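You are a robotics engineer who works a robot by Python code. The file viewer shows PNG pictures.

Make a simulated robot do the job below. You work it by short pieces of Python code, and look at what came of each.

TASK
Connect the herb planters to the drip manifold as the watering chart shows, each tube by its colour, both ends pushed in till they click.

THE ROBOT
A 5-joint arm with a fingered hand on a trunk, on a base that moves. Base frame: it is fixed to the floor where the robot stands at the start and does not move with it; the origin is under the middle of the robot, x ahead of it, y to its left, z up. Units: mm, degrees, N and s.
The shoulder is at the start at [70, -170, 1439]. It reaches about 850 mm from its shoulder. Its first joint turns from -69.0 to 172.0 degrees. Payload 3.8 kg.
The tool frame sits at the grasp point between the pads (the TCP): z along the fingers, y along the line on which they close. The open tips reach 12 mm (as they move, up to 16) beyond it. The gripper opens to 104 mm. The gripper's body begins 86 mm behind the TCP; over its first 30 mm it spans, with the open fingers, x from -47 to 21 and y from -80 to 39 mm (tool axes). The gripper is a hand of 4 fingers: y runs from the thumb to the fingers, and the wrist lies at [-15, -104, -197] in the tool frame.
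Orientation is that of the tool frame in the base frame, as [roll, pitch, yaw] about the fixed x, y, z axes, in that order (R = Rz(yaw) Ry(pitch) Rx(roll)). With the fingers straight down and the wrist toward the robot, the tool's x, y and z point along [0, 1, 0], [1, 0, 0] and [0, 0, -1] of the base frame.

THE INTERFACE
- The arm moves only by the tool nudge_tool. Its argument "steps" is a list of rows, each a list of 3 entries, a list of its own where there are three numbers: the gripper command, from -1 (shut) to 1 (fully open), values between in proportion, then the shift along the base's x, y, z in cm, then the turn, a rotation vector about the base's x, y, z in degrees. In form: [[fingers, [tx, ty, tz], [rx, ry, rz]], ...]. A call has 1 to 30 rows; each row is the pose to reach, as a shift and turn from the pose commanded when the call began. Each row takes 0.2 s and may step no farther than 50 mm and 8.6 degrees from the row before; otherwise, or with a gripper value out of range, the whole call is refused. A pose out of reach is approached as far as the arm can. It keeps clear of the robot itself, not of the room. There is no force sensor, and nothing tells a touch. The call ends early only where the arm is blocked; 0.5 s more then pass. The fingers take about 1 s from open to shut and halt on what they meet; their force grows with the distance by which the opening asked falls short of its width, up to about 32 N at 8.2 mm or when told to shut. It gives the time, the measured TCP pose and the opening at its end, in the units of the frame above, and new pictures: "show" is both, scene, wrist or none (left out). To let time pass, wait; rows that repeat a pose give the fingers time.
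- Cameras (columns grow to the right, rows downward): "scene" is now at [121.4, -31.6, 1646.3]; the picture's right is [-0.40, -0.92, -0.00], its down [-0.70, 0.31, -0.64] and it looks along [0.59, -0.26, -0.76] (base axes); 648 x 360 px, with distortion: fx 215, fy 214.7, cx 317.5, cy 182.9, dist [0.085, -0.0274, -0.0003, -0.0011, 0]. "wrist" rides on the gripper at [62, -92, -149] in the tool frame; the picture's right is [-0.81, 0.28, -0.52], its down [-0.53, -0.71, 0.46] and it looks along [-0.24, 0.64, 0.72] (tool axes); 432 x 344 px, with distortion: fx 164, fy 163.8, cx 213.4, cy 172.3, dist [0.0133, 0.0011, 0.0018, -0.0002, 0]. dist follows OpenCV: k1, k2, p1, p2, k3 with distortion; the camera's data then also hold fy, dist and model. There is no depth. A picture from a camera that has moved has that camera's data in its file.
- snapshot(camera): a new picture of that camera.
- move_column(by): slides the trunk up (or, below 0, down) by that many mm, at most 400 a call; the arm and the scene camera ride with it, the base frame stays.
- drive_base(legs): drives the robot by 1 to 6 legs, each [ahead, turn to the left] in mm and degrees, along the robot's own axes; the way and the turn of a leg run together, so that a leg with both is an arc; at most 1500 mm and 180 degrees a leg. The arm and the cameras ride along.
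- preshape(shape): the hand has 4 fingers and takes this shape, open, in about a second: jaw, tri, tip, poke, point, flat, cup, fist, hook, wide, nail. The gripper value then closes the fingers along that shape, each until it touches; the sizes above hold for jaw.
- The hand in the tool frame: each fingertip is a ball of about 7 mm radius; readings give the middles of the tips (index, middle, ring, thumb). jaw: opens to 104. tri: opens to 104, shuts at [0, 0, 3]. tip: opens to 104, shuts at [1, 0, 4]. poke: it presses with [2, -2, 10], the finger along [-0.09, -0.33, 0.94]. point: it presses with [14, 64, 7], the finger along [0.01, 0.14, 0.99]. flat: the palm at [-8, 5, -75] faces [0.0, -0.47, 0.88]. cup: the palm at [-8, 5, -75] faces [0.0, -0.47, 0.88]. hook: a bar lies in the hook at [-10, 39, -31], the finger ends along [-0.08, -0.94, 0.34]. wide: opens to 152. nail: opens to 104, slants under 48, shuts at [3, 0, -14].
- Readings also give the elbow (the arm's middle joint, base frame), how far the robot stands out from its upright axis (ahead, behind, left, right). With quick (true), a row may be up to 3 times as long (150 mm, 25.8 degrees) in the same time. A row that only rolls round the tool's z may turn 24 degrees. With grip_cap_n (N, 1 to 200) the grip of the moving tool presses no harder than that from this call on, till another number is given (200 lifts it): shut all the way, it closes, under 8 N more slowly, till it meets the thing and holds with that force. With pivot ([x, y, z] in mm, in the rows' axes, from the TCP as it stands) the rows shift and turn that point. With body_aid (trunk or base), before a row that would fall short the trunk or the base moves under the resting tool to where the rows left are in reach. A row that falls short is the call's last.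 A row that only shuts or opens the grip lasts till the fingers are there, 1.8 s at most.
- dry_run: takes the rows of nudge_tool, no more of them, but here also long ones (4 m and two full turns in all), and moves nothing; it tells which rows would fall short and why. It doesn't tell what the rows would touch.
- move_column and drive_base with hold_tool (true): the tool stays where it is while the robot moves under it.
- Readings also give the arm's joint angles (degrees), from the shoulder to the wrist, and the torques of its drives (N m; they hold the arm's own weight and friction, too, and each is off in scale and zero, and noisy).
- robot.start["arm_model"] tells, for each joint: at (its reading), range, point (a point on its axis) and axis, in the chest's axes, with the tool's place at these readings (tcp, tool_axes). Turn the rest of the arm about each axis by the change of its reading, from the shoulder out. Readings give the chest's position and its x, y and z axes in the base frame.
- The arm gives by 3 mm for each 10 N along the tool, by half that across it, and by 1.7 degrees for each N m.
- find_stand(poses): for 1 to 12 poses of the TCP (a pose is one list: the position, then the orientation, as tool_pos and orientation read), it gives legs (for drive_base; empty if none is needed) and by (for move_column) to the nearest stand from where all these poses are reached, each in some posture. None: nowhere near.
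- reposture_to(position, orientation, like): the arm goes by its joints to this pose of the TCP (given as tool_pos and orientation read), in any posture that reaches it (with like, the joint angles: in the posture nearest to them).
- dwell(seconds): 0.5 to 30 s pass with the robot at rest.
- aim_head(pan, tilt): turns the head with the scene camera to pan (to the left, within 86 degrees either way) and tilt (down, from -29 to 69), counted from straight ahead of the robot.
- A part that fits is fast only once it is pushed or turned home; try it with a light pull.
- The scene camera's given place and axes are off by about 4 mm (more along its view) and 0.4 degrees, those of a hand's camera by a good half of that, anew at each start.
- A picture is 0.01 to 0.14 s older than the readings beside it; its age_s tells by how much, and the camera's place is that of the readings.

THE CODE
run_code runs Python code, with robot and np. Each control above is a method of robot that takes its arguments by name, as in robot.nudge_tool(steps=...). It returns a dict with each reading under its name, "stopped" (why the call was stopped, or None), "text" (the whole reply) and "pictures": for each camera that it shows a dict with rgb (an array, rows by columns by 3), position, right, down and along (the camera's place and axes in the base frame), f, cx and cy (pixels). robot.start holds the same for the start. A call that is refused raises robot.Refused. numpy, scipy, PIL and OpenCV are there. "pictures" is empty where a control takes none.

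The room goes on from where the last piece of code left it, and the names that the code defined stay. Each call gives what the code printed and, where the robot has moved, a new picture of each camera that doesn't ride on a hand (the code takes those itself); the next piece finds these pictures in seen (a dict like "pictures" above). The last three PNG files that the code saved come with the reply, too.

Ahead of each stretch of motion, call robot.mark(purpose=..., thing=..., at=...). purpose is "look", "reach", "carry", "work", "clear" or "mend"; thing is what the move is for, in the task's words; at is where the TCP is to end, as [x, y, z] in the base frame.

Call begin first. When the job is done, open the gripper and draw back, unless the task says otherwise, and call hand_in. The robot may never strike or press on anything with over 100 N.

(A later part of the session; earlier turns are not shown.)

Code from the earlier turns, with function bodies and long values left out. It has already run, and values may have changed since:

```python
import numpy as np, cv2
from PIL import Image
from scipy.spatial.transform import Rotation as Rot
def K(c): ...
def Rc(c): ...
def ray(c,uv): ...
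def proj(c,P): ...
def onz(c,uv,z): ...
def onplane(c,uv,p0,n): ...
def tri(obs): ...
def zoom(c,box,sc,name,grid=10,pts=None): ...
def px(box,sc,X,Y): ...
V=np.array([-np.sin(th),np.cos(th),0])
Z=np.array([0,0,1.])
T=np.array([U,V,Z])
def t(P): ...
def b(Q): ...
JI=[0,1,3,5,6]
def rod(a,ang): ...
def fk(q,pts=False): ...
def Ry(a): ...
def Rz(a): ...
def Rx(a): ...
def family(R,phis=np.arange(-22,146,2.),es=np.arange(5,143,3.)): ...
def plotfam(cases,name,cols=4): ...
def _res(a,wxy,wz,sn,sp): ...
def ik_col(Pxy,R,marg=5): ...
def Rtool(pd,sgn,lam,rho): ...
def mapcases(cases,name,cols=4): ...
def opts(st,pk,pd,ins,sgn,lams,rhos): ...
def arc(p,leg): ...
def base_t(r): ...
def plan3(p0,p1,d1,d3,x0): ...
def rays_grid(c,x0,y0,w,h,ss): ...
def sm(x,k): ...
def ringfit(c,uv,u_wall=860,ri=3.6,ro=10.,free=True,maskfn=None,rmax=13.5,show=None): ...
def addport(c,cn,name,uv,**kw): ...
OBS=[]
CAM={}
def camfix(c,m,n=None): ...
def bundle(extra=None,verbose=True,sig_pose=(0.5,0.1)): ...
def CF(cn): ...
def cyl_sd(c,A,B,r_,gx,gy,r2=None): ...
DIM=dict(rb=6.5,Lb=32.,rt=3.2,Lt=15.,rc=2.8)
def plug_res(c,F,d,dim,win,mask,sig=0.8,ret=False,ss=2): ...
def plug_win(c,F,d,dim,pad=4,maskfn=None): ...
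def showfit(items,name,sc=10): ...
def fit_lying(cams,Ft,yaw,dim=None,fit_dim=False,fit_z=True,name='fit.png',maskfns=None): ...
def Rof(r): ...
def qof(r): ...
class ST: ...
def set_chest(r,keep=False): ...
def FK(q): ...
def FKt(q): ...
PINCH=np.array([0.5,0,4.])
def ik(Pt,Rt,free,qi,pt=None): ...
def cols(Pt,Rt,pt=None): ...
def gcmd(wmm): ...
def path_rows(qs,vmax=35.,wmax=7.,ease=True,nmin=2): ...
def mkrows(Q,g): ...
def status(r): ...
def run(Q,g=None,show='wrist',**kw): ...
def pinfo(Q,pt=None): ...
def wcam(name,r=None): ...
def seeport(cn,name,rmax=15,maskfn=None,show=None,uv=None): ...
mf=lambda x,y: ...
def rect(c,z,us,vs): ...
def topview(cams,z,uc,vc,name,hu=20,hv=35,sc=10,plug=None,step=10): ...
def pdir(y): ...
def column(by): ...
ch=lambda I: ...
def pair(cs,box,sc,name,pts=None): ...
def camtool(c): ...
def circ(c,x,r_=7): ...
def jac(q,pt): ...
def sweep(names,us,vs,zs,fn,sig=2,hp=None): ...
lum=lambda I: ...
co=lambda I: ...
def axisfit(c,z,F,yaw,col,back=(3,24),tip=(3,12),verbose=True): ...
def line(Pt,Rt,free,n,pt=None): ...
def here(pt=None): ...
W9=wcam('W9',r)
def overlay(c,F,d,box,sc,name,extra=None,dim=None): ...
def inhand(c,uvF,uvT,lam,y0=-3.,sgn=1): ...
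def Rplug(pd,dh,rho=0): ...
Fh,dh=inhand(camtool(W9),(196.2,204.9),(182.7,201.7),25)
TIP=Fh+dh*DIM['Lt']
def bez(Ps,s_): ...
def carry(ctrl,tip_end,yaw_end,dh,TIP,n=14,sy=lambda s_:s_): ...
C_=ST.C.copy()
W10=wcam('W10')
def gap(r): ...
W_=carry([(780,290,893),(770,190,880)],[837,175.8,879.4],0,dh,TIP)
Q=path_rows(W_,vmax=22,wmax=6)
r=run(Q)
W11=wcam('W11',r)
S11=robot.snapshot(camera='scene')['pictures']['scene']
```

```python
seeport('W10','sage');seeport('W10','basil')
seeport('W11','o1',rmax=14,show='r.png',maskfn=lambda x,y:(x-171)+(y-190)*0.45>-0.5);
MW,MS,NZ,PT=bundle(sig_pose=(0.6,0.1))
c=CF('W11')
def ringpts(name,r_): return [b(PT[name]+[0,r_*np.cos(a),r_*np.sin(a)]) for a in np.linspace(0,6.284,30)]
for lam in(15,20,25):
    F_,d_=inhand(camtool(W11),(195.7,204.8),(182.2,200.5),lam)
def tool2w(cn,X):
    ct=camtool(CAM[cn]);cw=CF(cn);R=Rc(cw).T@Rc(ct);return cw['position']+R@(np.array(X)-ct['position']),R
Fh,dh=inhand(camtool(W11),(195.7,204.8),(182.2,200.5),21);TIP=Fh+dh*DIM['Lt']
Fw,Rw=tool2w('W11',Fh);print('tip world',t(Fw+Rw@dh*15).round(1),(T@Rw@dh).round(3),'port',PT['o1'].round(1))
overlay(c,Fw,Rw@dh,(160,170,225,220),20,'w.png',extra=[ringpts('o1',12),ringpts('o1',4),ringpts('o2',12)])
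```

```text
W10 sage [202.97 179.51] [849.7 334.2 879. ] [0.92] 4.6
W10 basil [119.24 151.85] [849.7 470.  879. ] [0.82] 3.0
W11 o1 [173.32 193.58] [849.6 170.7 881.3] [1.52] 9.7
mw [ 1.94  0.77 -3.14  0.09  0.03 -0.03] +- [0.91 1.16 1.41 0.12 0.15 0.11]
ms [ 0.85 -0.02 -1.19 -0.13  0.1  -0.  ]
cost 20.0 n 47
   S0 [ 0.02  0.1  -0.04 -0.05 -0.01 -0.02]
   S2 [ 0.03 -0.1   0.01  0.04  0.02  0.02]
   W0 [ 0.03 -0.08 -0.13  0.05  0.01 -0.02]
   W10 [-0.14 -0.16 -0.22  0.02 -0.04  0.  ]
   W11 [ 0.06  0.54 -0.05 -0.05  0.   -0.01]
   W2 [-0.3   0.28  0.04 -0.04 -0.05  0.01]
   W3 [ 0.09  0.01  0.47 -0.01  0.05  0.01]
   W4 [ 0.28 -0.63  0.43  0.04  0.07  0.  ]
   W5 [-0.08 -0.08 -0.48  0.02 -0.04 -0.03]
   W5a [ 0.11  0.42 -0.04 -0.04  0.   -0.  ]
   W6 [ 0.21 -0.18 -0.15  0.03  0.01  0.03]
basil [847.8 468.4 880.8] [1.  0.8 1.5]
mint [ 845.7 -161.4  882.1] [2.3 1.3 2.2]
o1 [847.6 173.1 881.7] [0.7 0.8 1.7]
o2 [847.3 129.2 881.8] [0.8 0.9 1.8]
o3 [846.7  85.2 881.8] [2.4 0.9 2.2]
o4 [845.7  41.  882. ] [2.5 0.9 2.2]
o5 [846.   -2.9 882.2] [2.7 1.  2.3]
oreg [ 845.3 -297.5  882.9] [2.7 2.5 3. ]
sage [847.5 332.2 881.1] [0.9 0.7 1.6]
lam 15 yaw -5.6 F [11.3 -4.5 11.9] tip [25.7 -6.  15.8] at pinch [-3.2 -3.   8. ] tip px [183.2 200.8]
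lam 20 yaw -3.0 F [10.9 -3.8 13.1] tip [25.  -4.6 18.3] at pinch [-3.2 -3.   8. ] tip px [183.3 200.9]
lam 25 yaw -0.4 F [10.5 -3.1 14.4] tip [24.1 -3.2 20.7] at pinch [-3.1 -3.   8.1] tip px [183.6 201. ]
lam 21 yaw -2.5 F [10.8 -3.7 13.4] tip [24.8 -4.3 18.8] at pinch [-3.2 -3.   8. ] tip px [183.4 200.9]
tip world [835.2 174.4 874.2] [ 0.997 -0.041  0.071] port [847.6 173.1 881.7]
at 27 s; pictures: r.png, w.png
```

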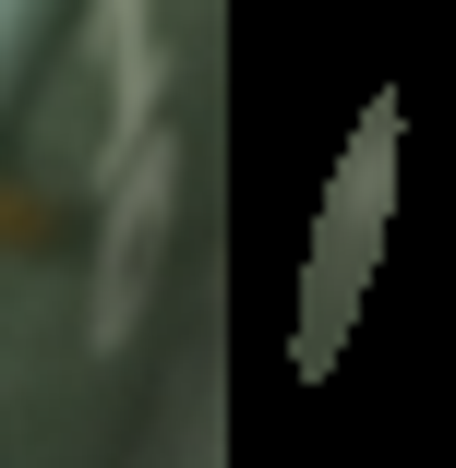

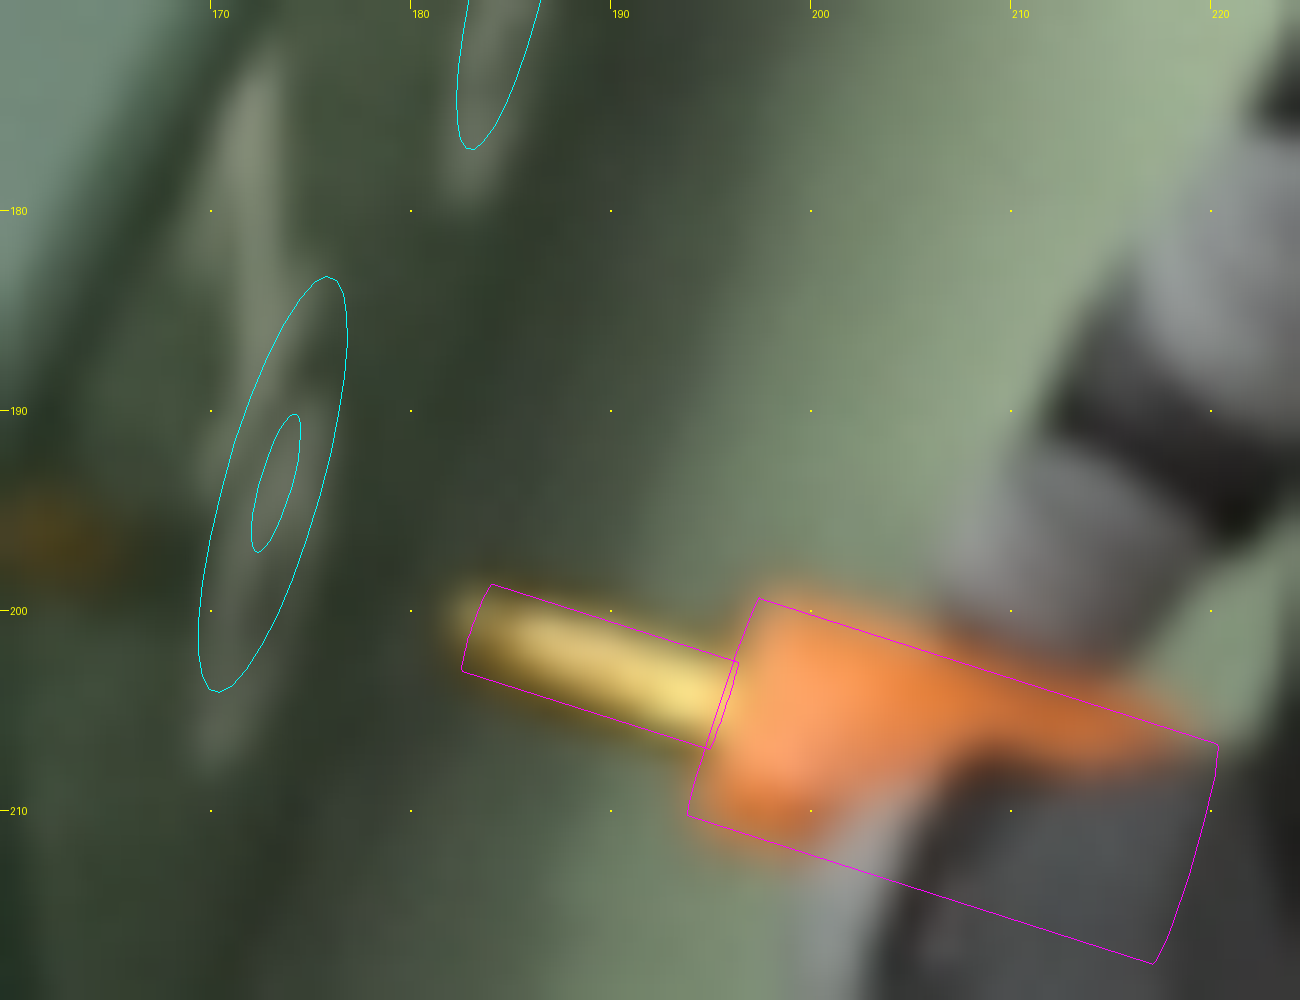

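```python
def setobs(cn,name,uv):
    OBS[:]=[x for x in OBS if not(x[0]==cn and x[1]==name)];OBS.append((cn,name,np.array(uv,float)))
setobs('W11','o1',(172.65,198.4))
MW,MS,NZ,PT=bundle(sig_pose=(0.6,0.1))
c=CF('W11')
for lam in(15,20,25):
    F_,d_=inhand(camtool(W11),(195.7,204.8),(182.2,200.7),lam)
Fh,dh=inhand(camtool(W11),(195.7,204.8),(182.2,200.7),21);TIP=Fh+dh*DIM['Lt']
Fw,Rw=tool2w('W11',Fh);print('tip world',t(Fw+Rw@dh*15).round(1),(T@Rw@dh).round(3),'port',PT['o1'].round(1))
X=t(Fw+Rw@dh*15);Xm=X.copy();Xm[0]=2*(PT['o1'][0]+0.5)-X[0];print('mirror tip px',proj(c,b(Xm)))
overlay(c,Fw,Rw@dh,(150,160,215,215),20,'w.png',extra=[ringpts('o1',12),ringpts('o1',4),ringpts('o2',12)])
im=W11['rgb'][160:215,150:215].astype(float);Image.fromarray(np.clip((im-30)*3,0,255).astype('uint8')).resize((1300,1100),Image.BICUBIC).save('w2.png')
```

```text
mw [-0.13  0.23 -0.56  0.18 -0.   -0.01] +- [0.83 1.11 1.3  0.12 0.14 0.11]
ms [-0.26  0.15  0.51 -0.16  0.01  0.03]
cost 13.2 n 47
   S0 [ 0.01  0.08  0.02 -0.04  0.   -0.02]
   S2 [-0.03 -0.07 -0.01  0.03 -0.    0.02]
   W0 [ 0.04 -0.05 -0.09  0.03  0.01  0.  ]
   W10 [-0.19 -0.1  -0.24  0.02 -0.04 -0.  ]
   W11 [-0.05 -0.06 -0.    0.01 -0.    0.  ]
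   W2 [ 0.08 -0.04  0.09  0.02  0.    0.01]
   W3 [ 0.02  0.12  0.45 -0.02  0.04  0.01]
   W4 [ 0.16 -0.45  0.44  0.03  0.06 -0.  ]
   W5 [-0.2   0.09 -0.47  0.   -0.06 -0.03]
   W5a [-0.01  0.59 -0.04 -0.05 -0.01 -0.01]
   W6 [ 0.12 -0.01 -0.17  0.01  0.    0.02]
basil [849.2 471.  879.2] [1.  0.8 1.4]
mint [ 847.8 -159.   879.2] [2.3 1.3 2.1]
o1 [849.1 176.1 879.4] [0.7 0.7 1.6]
o2 [849.1 131.9 879.4] [0.8 0.8 1.7]
o3 [848.3  87.8 879.5] [2.4 0.9 2.1]
o4 [847.4  43.5 879.6] [2.5 0.9 2.2]
o5 [ 8.477e+02 -4.000e-01  8.797e+02] [2.7 1.  2.2]
oreg [ 847.7 -295.6  879.2] [2.7 2.5 2.9]
sage [849.1 334.9 879.3] [0.8 0.7 1.5]
lam 15 yaw -6.5 F [13.9 -4.7 11.1] tip [28.3 -6.4 14.9] at pinch [-0.5 -3.   7.2] tip px [182.9 200.9]
lam 20 yaw -3.9 F [13.5 -4.  12.3] tip [27.6 -5.  17.4] at pinch [-0.5 -3.   7.2] tip px [183.  200.9]
lam 25 yaw -1.2 F [13.1 -3.3 13.6] tip [26.7 -3.6 19.9] at pinch [-0.4 -3.   7.2] tip px [183.3 201. ]
lam 21 yaw -3.4 F [13.4 -3.9 12.5] tip [27.4 -4.8 17.9] at pinch [-0.5 -3.   7.2] tip px [183.1 201. ]
tip world [837.6 174.3 876.6] [ 0.997 -0.026  0.07 ] port [849.1 176.1 879.4]
mirror tip px [[162.6292272  196.14127451]]
at 27 s; pictures: w.png, w2.png
```

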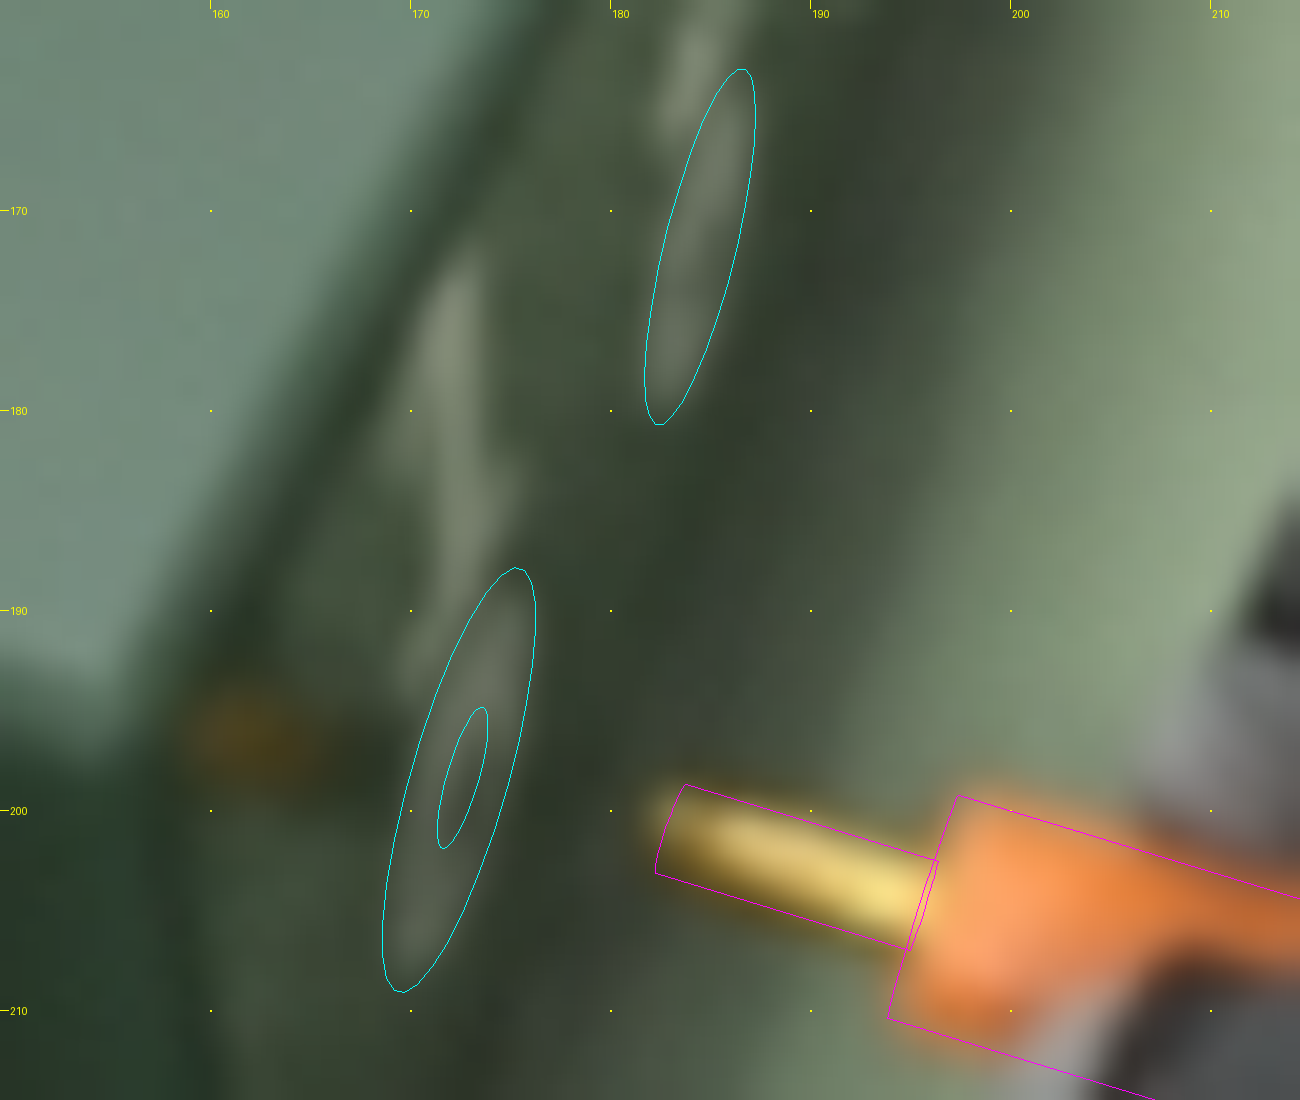

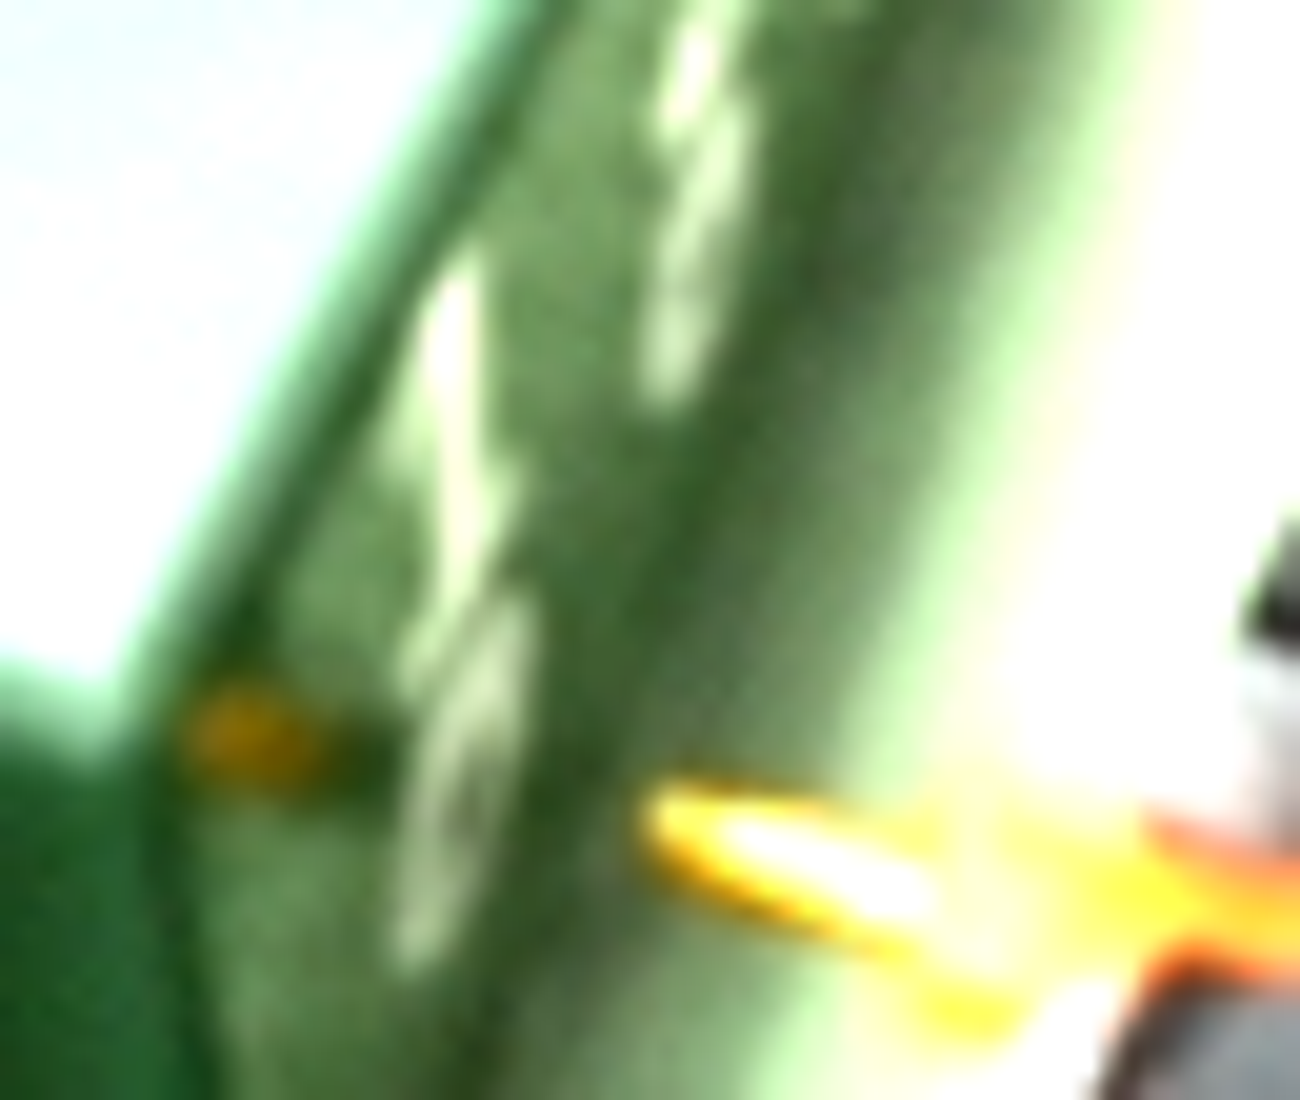

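```python
def aim(cn,TIP,dh,port,du,n=4,dvz=(0,0),roll=None,side=(0.6,)):
    """rows that bring the held tip (as seen in picture cn, taken at the present pose) to du before/after the port"""
    Xw,Rw=tool2w(cn,TIP);Xw=t(Xw);Rw=T@Rw;P,R=FKt(ST.q);ST.dX=Xw-(P+R@TIP);ST.dR=Rw@R.T
    goal=PT[port]+[du,dvz[0],dvz[1]];ST.goal=PT[port]+[0,dvz[0],dvz[1]]-ST.dX
    d_now=Rw@dh;Rg=rod(np.cross(d_now,[1,0,0])/max(np.linalg.norm(np.cross(d_now,[1,0,0])),1e-9),np.arccos(np.clip(d_now[0],-1,1)))@R
    ST.Rg=Rg;ST.ax=Rg@dh;q=ST.q;out=[];X0=P+R@TIP;X1=goal-ST.dX;rv=Rot.from_matrix(Rg@R.T).as_rotvec()
    for s_ in np.arange(1,n+1)/n:
        k=min(1,s_/side[0]);X=X0+(X1-X0)*[s_,k,k]
        q,e,ro=ik(X,Rot.from_rotvec(rv*k).as_matrix()@R,ST.ax,q,TIP);assert e<.05;out.append(q)
    print('tip',Xw.round(1),'dir',d_now.round(3),'->',goal.round(1));return out
def push(TIP,du,n=3,dvz=(0,0)):
    P,R=FKt(ST.q);X0=P+R@TIP;ST.goal=ST.goal+[0,dvz[0],dvz[1]];X1=ST.goal+[du,0,0];q=ST.q;out=[]
    for s_ in np.arange(1,n+1)/n:
        q,e,ro=ik(X0+(X1-X0)*s_,R,ST.ax,q,TIP);assert e<.05;out.append(q)
    return out
robot.mark(purpose='work',thing='orange tube, left plug into outlet 1',at=b([833,175,884]).round().tolist())
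Fh,dh=inhand(camtool(W11),(195.7,204.8),(182.2,200.7),22.5,y0=-2.7);TIP=Fh+dh*DIM['Lt']
r=run(aim('W11',TIP,dh,'o1',1.5,n=5));W12=wcam('W12',r)
pair([W11,W12],(165,180,225,225),13,'w.png')
c=CF('W12');Fw,Rw=tool2w('W12',Fh);overlay(c,Fw,Rw@dh,(165,180,220,220),24,'w2.png',extra=[ringpts('o1',12),ringpts('o1',4)])
```

```text
lam 22.5 yaw -2.6 F [13.2 -3.4 13.5] tip [27.  -4.  19.2] at pinch [-0.7 -2.7  7.7] tip px [183.2 201. ]
tip [837.7 173.5 875.3] dir [ 0.998 -0.042  0.046] -> [850.6 176.1 879.4]
t 28.9 stop None | tcp [818.9 174.7 887.9] err [ 1.4  0.8 -1.1] rot err [0.06 0.24 0.05] | w 2.9 tips [1.1, 7.6, 5.5] [1.6, -13.8, 3.5]
   q [-26.2  49.9  83.1 -71.4 145.2] dq [ 0.17 -0.09 -0.2   0.04 -0.31] tau [ 1.42 12.03  1.89 -0.42 -0.03]
at 29 s; pictures: scene, w.png, w2.png
```

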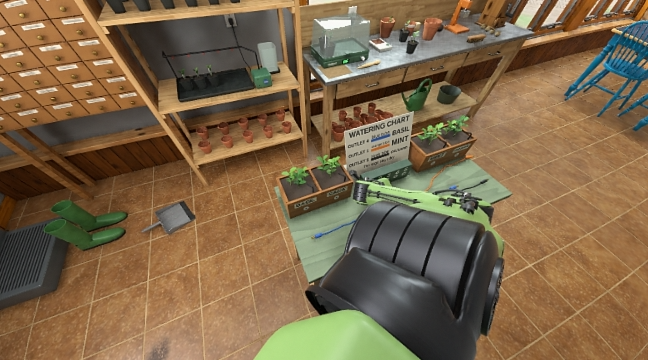

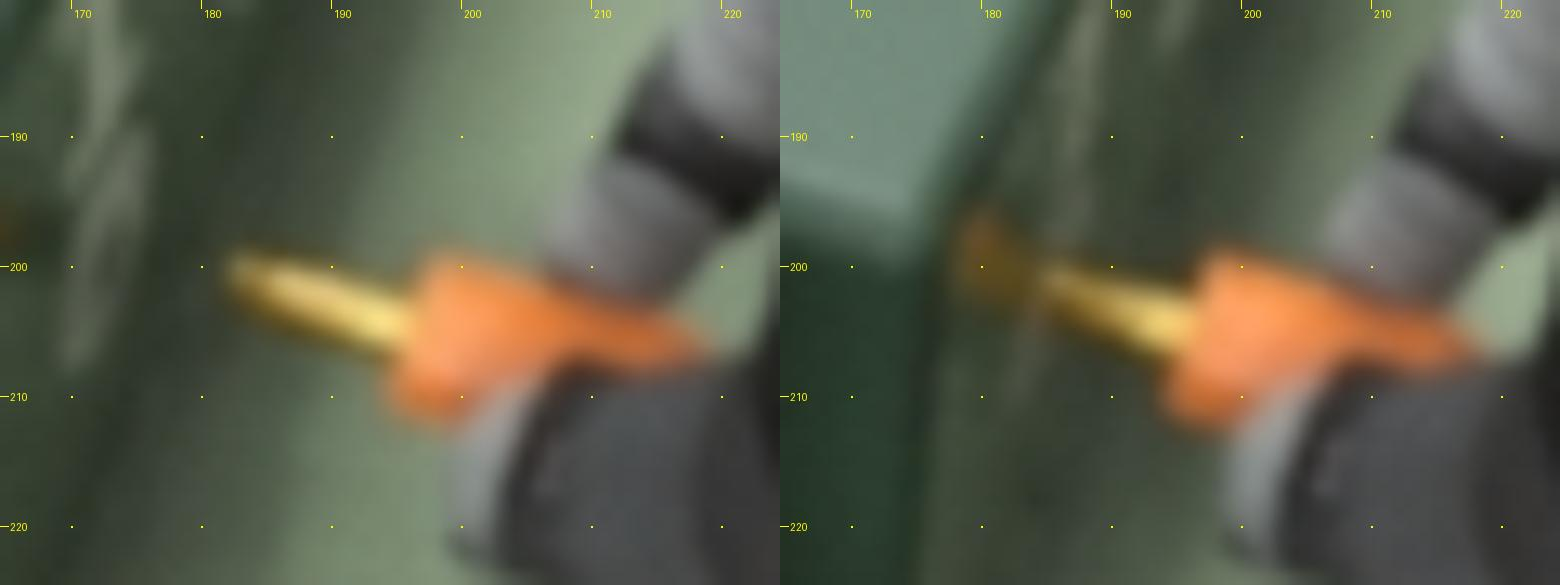

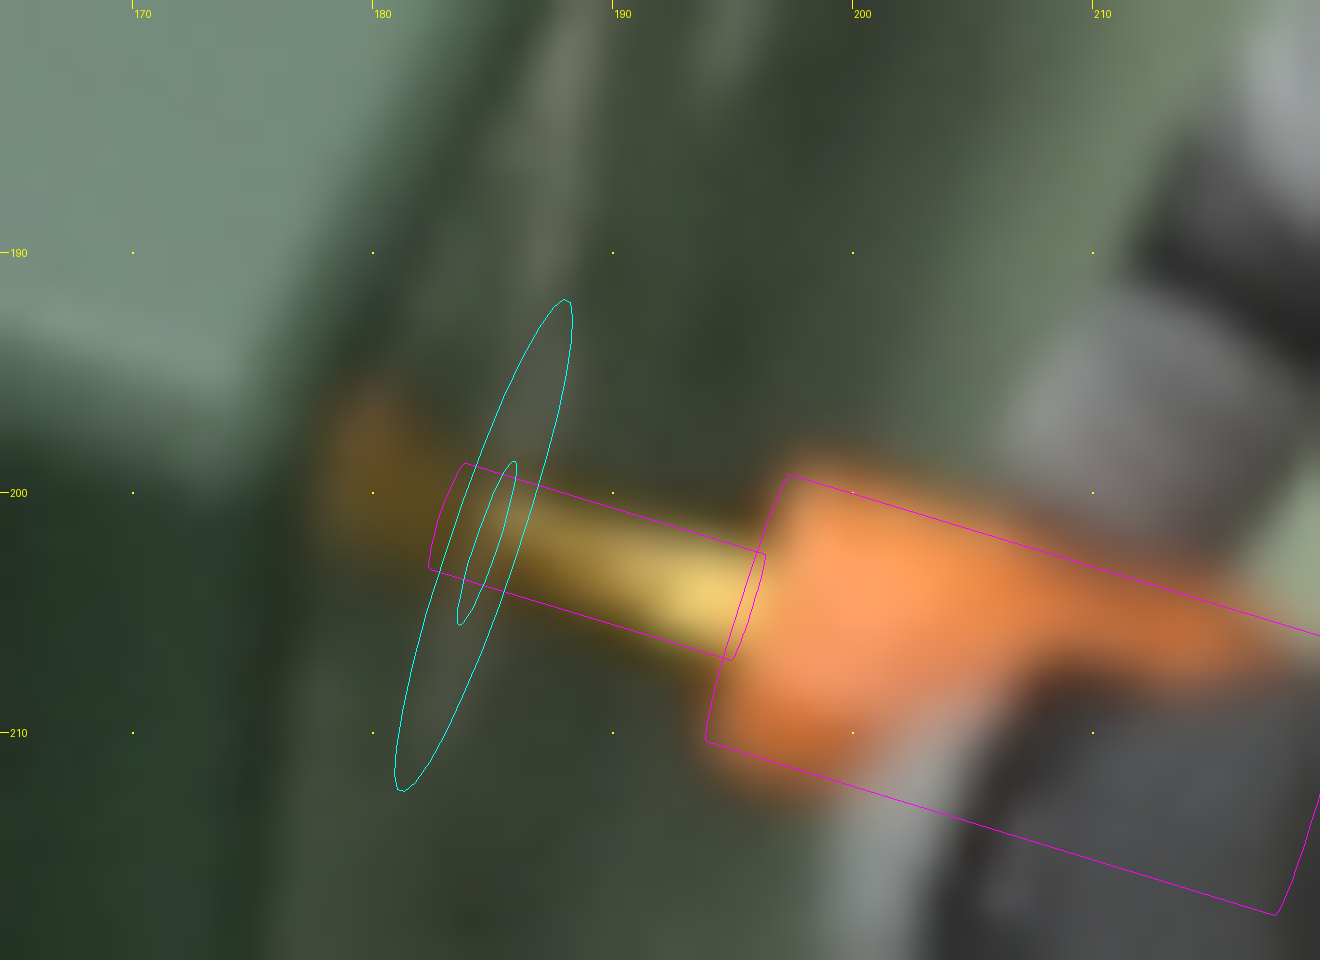

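```python
r=run(push(TIP,7.5,3));W13=wcam('W13',r)
pair([W12,W13],(175,180,230,225),14,'w.png')
```

```text
t 30.0 stop None | tcp [822.9 174.2 890.9] err [-0.6  0.3  1.9] rot err [-0.16  0.14 -0.13] | w 3.3 tips [1.1, 7.6, 5.5] [1.5, -13.1, 3.1]
   q [-25.2  49.8  82.4 -71.5 144.5] dq [-0.12  0.04  0.19 -0.33 -0.  ] tau [ 2.58 14.15  3.02  0.19  0.13]
at 30 s; pictures: scene, w.png
```

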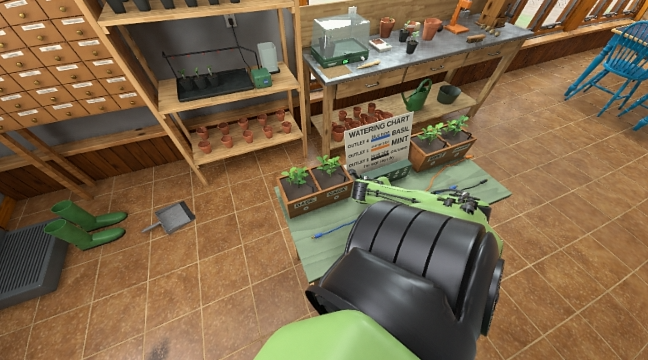

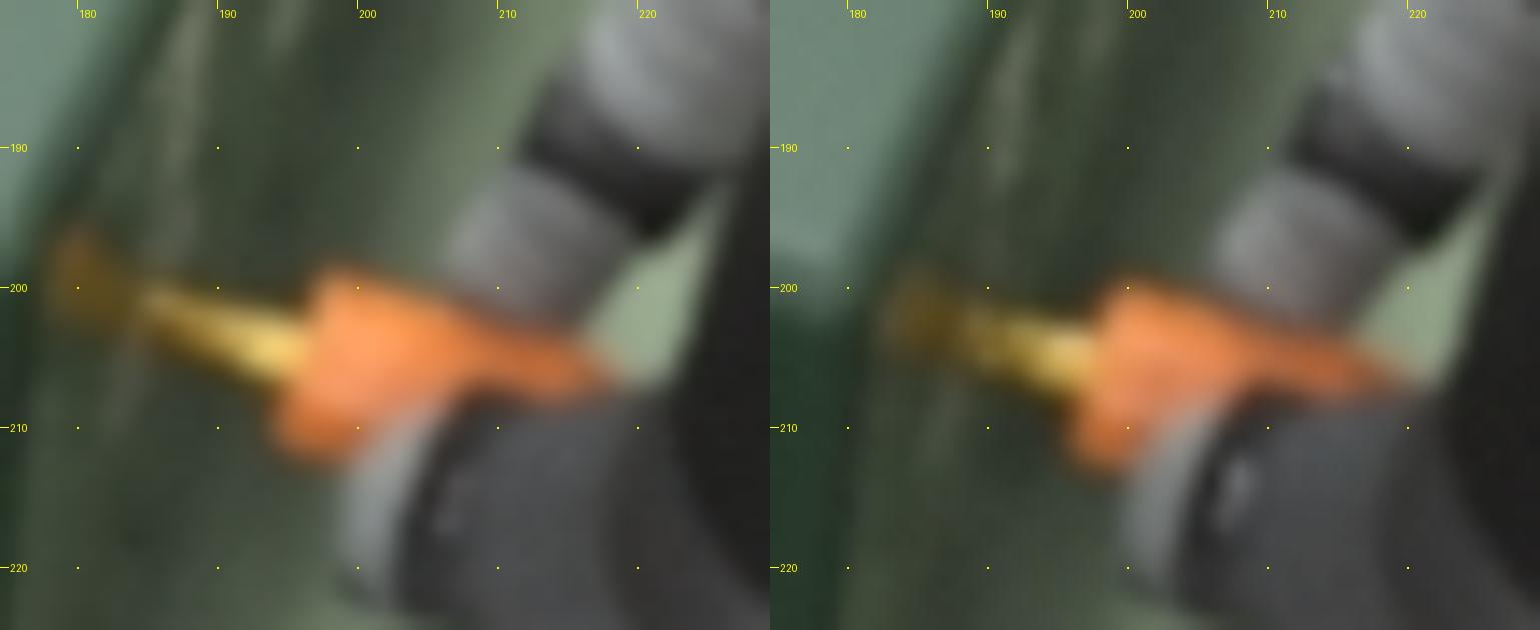

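```python
def force(tau,tau0,q=None,pt=None):
    J=jac(ST.q if q is None else q,TIP if pt is None else pt);w_=1/np.array([.6,.5,.35,.06,.05])
    A=-J.T*w_[:,None];F=np.linalg.lstsq(A,(np.array(tau)-tau0)*w_,rcond=None)[0]
    print('F on hand',F.round(1),'+-',np.sqrt(np.diag(np.linalg.inv(A.T@A))).round(1),'resid',(np.array(tau)-tau0+J.T@F).round(2));return F
print(jac(ST.q,TIP).round(3))
tau=lambda r:np.array(r['joint torques'])[JI]
F=force(tau(r),np.array([.7,12.5,2.2,-.45,0.]))
print(t(W12['position']),t(W13['position']))
c=CF('W13');Fw,Rw=tool2w('W13',Fh-dh*2.3);overlay(c,Fw,Rw@dh,(170,180,225,220),24,'w2.png',extra=[ringpts('o1',12),ringpts('o1',4)])
print(t(Fw))
```

```text
[[ 0.47   0.371  0.175  0.157  0.035]
 [ 0.261 -0.25   0.434  0.182 -0.03 ]
 [ 0.207  0.434  0.105 -0.028  0.047]]
F on hand [-3.8 -0.2 -0.3] +- [0.9 0.9 1.2] resid [-0.06  0.15  0.01  0.   -0.01]
[ 822.96766022  285.33489137 1036.1       ] [ 827.30557124  286.59684542 1037.9       ]
[838.43896692 176.34109227 881.44653603]
at 30 s; pictures: w2.png
```

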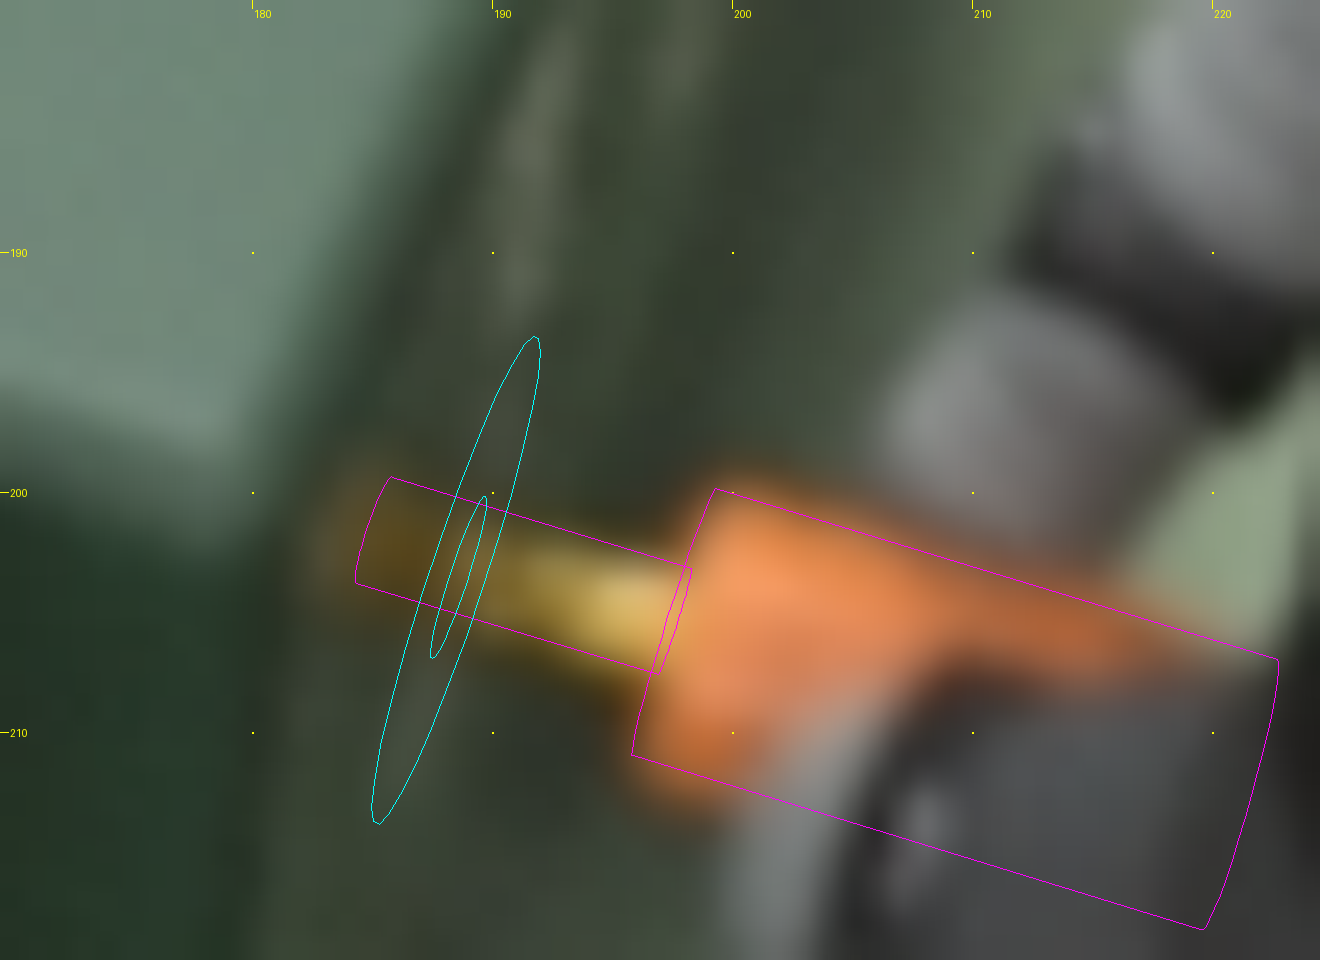

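```python
TAU0=np.array([.7,12.5,2.2,-.45,0.])
Q=[ST.q]+push(TIP,11.5,2)
r=run(Q,grip_cap_n=14);W14=wcam('W14',r);F=force(tau(r),TAU0)
pair([W13,W14],(175,180,230,225),14,'w.png')
```

```text
t 31.1 stop None | tcp [827.2 174.7 889.3] err [-0.3  0.8  0.3] rot err [-0.01  0.14  0.15] | w 0.0 tips [0.7, 7.3, 4.4] [-0.8, -5.9, 2.7]
   q [-24.2  49.6  81.5 -71.1 143.7] dq [ 0.01 -0.01  0.03 -0.13 -0.13] tau [ 1.510e+00  1.185e+01  1.700e+00 -2.600e-01 -1.000e-02]
F on hand [-2.1  1.1  2.9] +- [0.9 0.9 1.2] resid [ 0.73 -0.44 -0.07 -0.01  0.02]
at 31 s; pictures: scene, w.png
```

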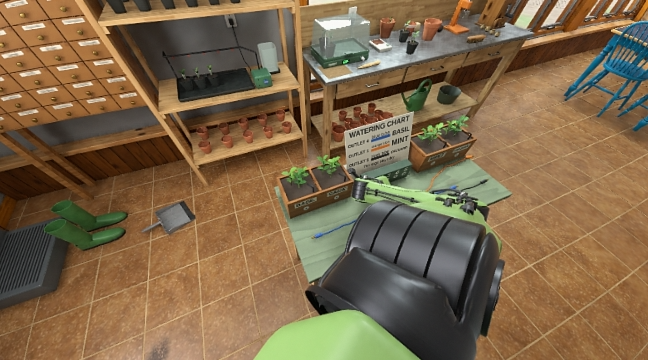

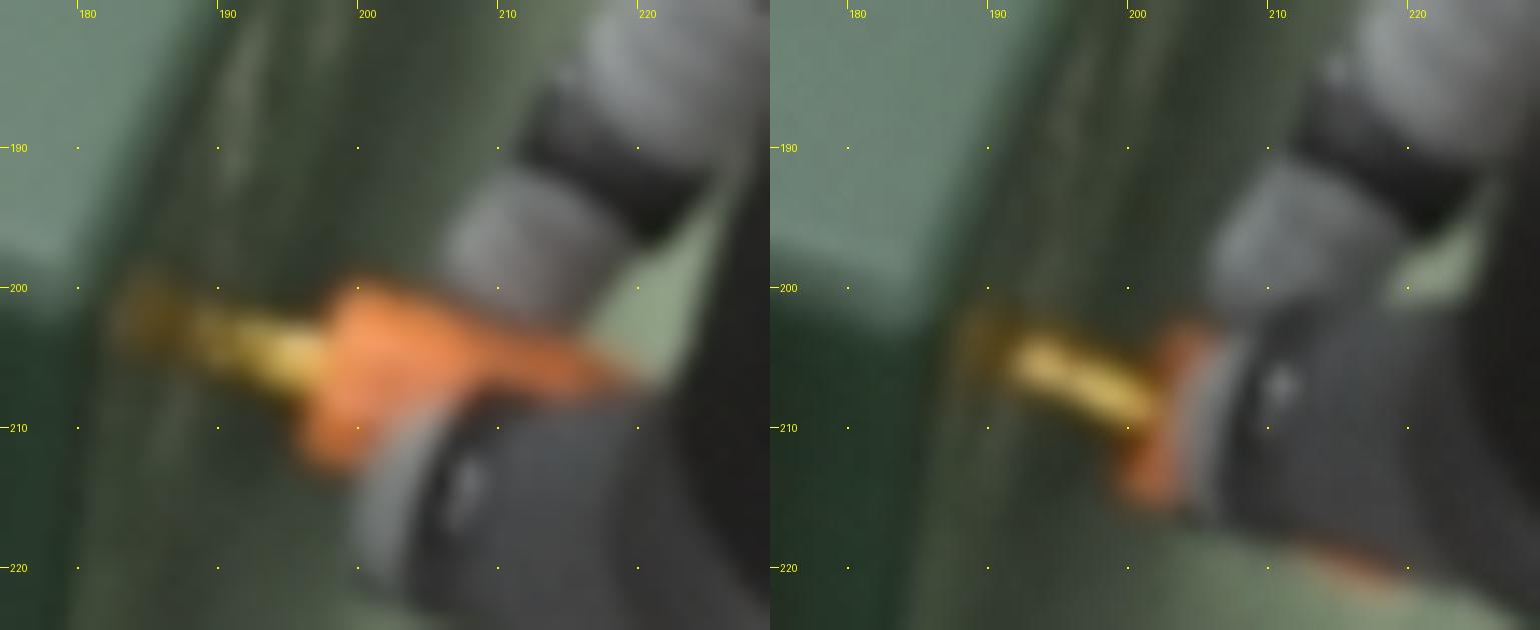

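```python
robot.mark(purpose='mend',thing='orange tube, left plug (squeezed out of the pinch, half in outlet 1)',at=b([819,175,878]).round().tolist())
r=run([ST.q],gcmd(25));W15=wcam('W15',r)
pair([W14,W15],(175,180,240,235),12,'w.png')
zoom(W15,(140,130,330,300),6,'w2.png',grid=20)
```

```text
t 32.4 stop None | tcp [828.  173.6 889. ] err [ 0.5 -0.3 -0. ] rot err [-0.01  0.14  0.05] | w 24.8 tips [-0.2, 18.8, 3.2] [0.0, -21.0, 2.8]
   q [-24.2  49.6  81.3 -70.9 143.7] dq [ 0.01 -0.01 -0.17  0.07 -0.13] tau [ 1.43 12.98  2.35 -0.36  0.02]
at 32 s; pictures: scene, w.png, w2.png
```

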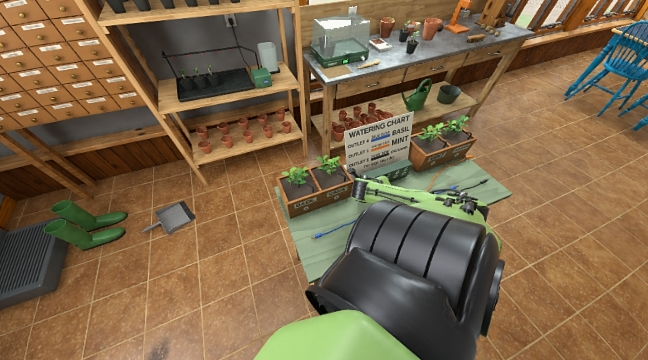

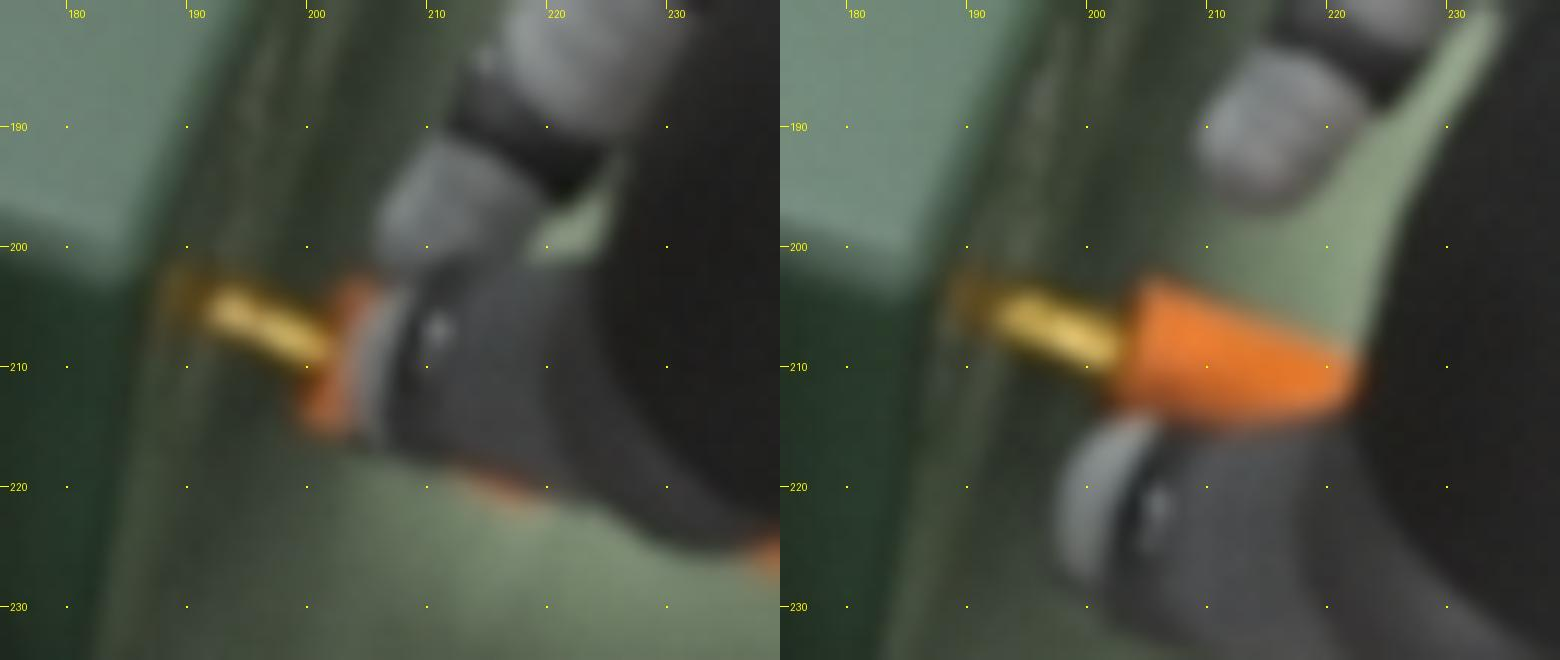

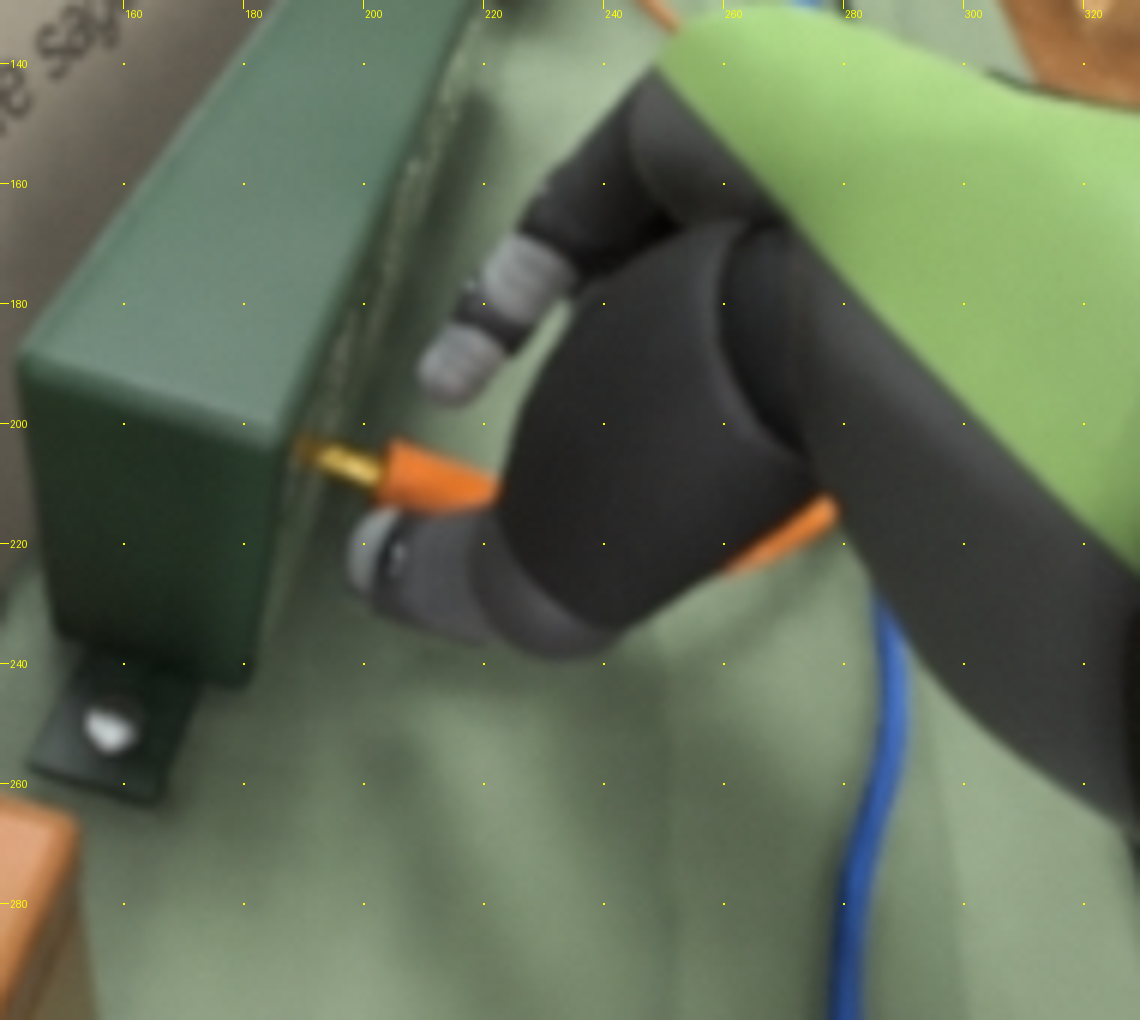

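```python
c=CF('W15')
print('ring px',proj(c,b(PT['o1'])),proj(c,b(PT['o1']-[30,0,0])))
for uv in[(192.8,205.3),(203.2,208.7),(219,214.0)]:
    print(uv,t(onplane(c,uv,b([0,176.1,0]),V)).round(1),t(onz(c,uv,879.4)).round(1))
X,R=here();print(X,ST.dX,t(tool2w('W15',PINCH)[0]),t(np.array(r['tool_pos'])+Rof(r)@PINCH))
GP=np.array([0.5,-1.5,3.6])
X,R=here(GP);off=np.array([0.2,0.5,0.2])
Q=line(np.array([819.5,175.8,876.3])-off,R,[1,0,0],4,GP);pinfo(Q,GP)
r=run(Q);W16=wcam('W16',r)
pair([W15,W16],(175,180,240,235),12,'w.png')
```

```text
ring px [[192.6631876  204.66259928]] [[217.78274123 212.37913512]]
(192.8, 205.3) [848.8 176.1 878.3] [848.7 176.8 879.4]
(203.2, 208.7) [836.2 176.1 877.9] [836.2 177.1 879.4]
(219, 214.0) [817.1 176.1 877.1] [817.3 177.7 879.4]
[829.49536162 173.41297682 885.56100866] [ 0.63293274  0.44313858 -2.01650133] [830.24868755 173.38026018 884.38775183] [829.97777776 173.10946839 885.5326044 ]
[827. 175. 883.] x [0.92 0.01 0.39] y [-0.04 -0.99  0.12] q [-25.  49.  81. -71. 144.]
[824. 175. 881.] x [0.92 0.   0.39] y [-0.04 -0.99  0.11] q [-25.  49.  81. -70. 144.]
[822. 175. 879.] x [0.92 0.   0.39] y [-0.04 -0.99  0.11] q [-25.  49.  81. -70. 145.]
[819. 175. 876.] x [ 0.92 -0.    0.39] y [-0.04 -0.99  0.1 ] q [-26.  49.  81. -69. 145.]
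t 33.7 stop None | tcp [818.6 173.5 879.9] err [ 1.2 -0.7  0.5] rot err [ 0.1  -0.16 -0.05] | w 24.9 tips [-0.2, 18.8, 3.2] [0.2, -20.3, 2.8]
   q [-25.4  49.   81.1 -69.1 145. ] dq [ 0.1   0.03 -0.22  0.23  0.03] tau [ 1.420e+00  1.211e+01  2.000e+00 -2.800e-01 -1.000e-02]
at 34 s; pictures: scene, w.png
```

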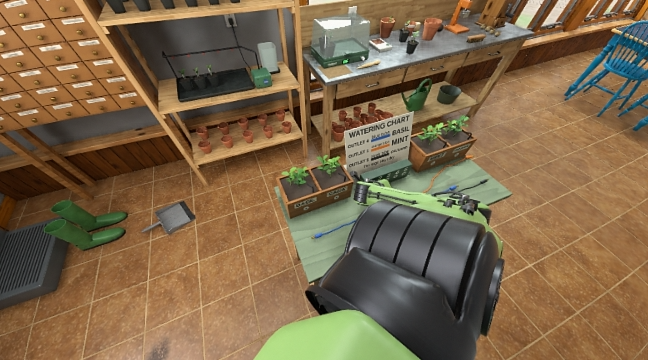

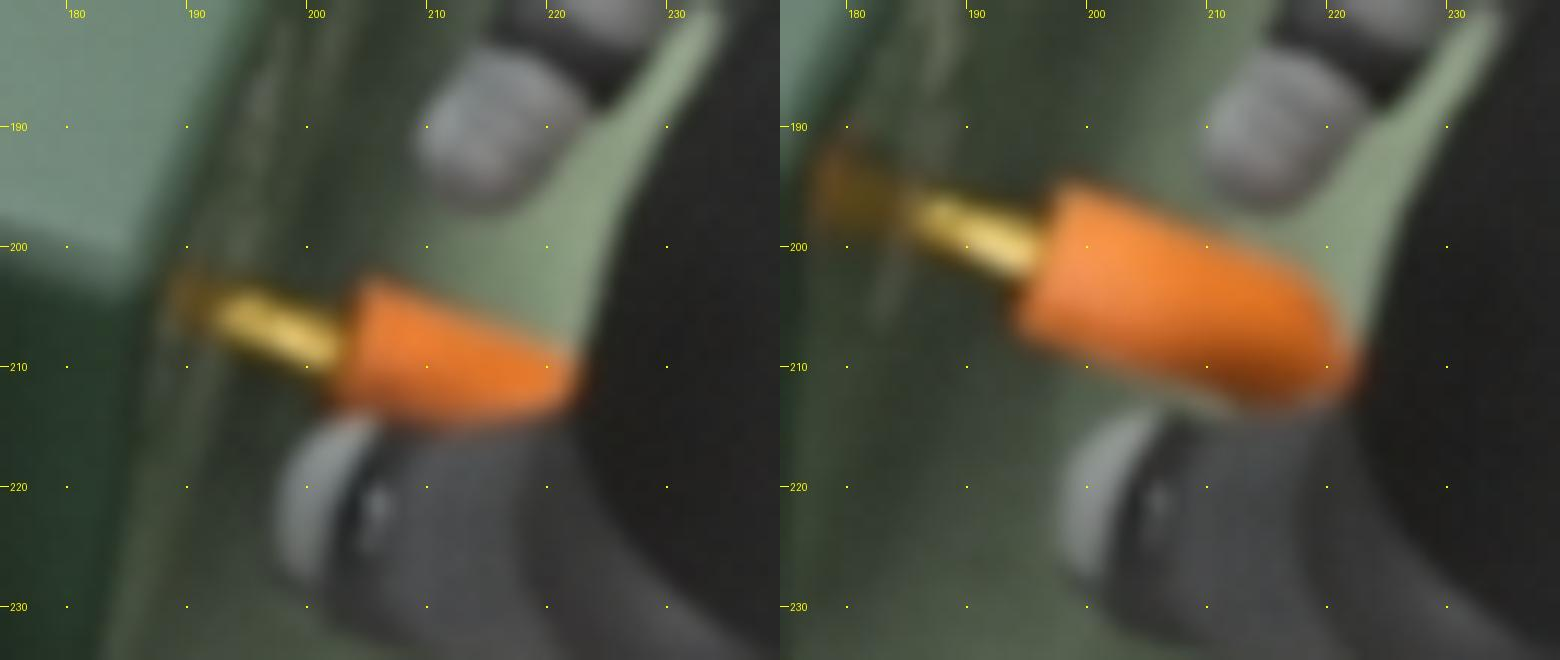

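```python
r=run([ST.q],-1,grip_cap_n=10);W17=wcam('W17',r);TAU0=np.array([1.4,12.3,2.1,-.32,0.]);F=force(tau(r),TAU0)
pair([W16,W17],(175,180,240,235),12,'w.png');print(gap(r))
```

```text
t 35.2 stop None | tcp [818.7 173.4 879.6] err [ 1.3 -0.8  0.2] rot err [ 0.01  0.04 -0.19] | w 9.7 tips [2.0, 11.2, 4.8] [0.0, -12.0, 3.9]
   q [-25.3  48.9  81.  -69.1 144.9] dq [ 0.2  -0.07 -0.32  0.23 -0.07] tau [ 1.05 12.54  2.5  -0.23  0.05]
F on hand [ 0.  -0.6 -1. ] +- [1.  0.9 1.3] resid [-0.69 -0.01  0.05  0.01  0.02]
23.2
at 35 s; pictures: scene, w.png
```

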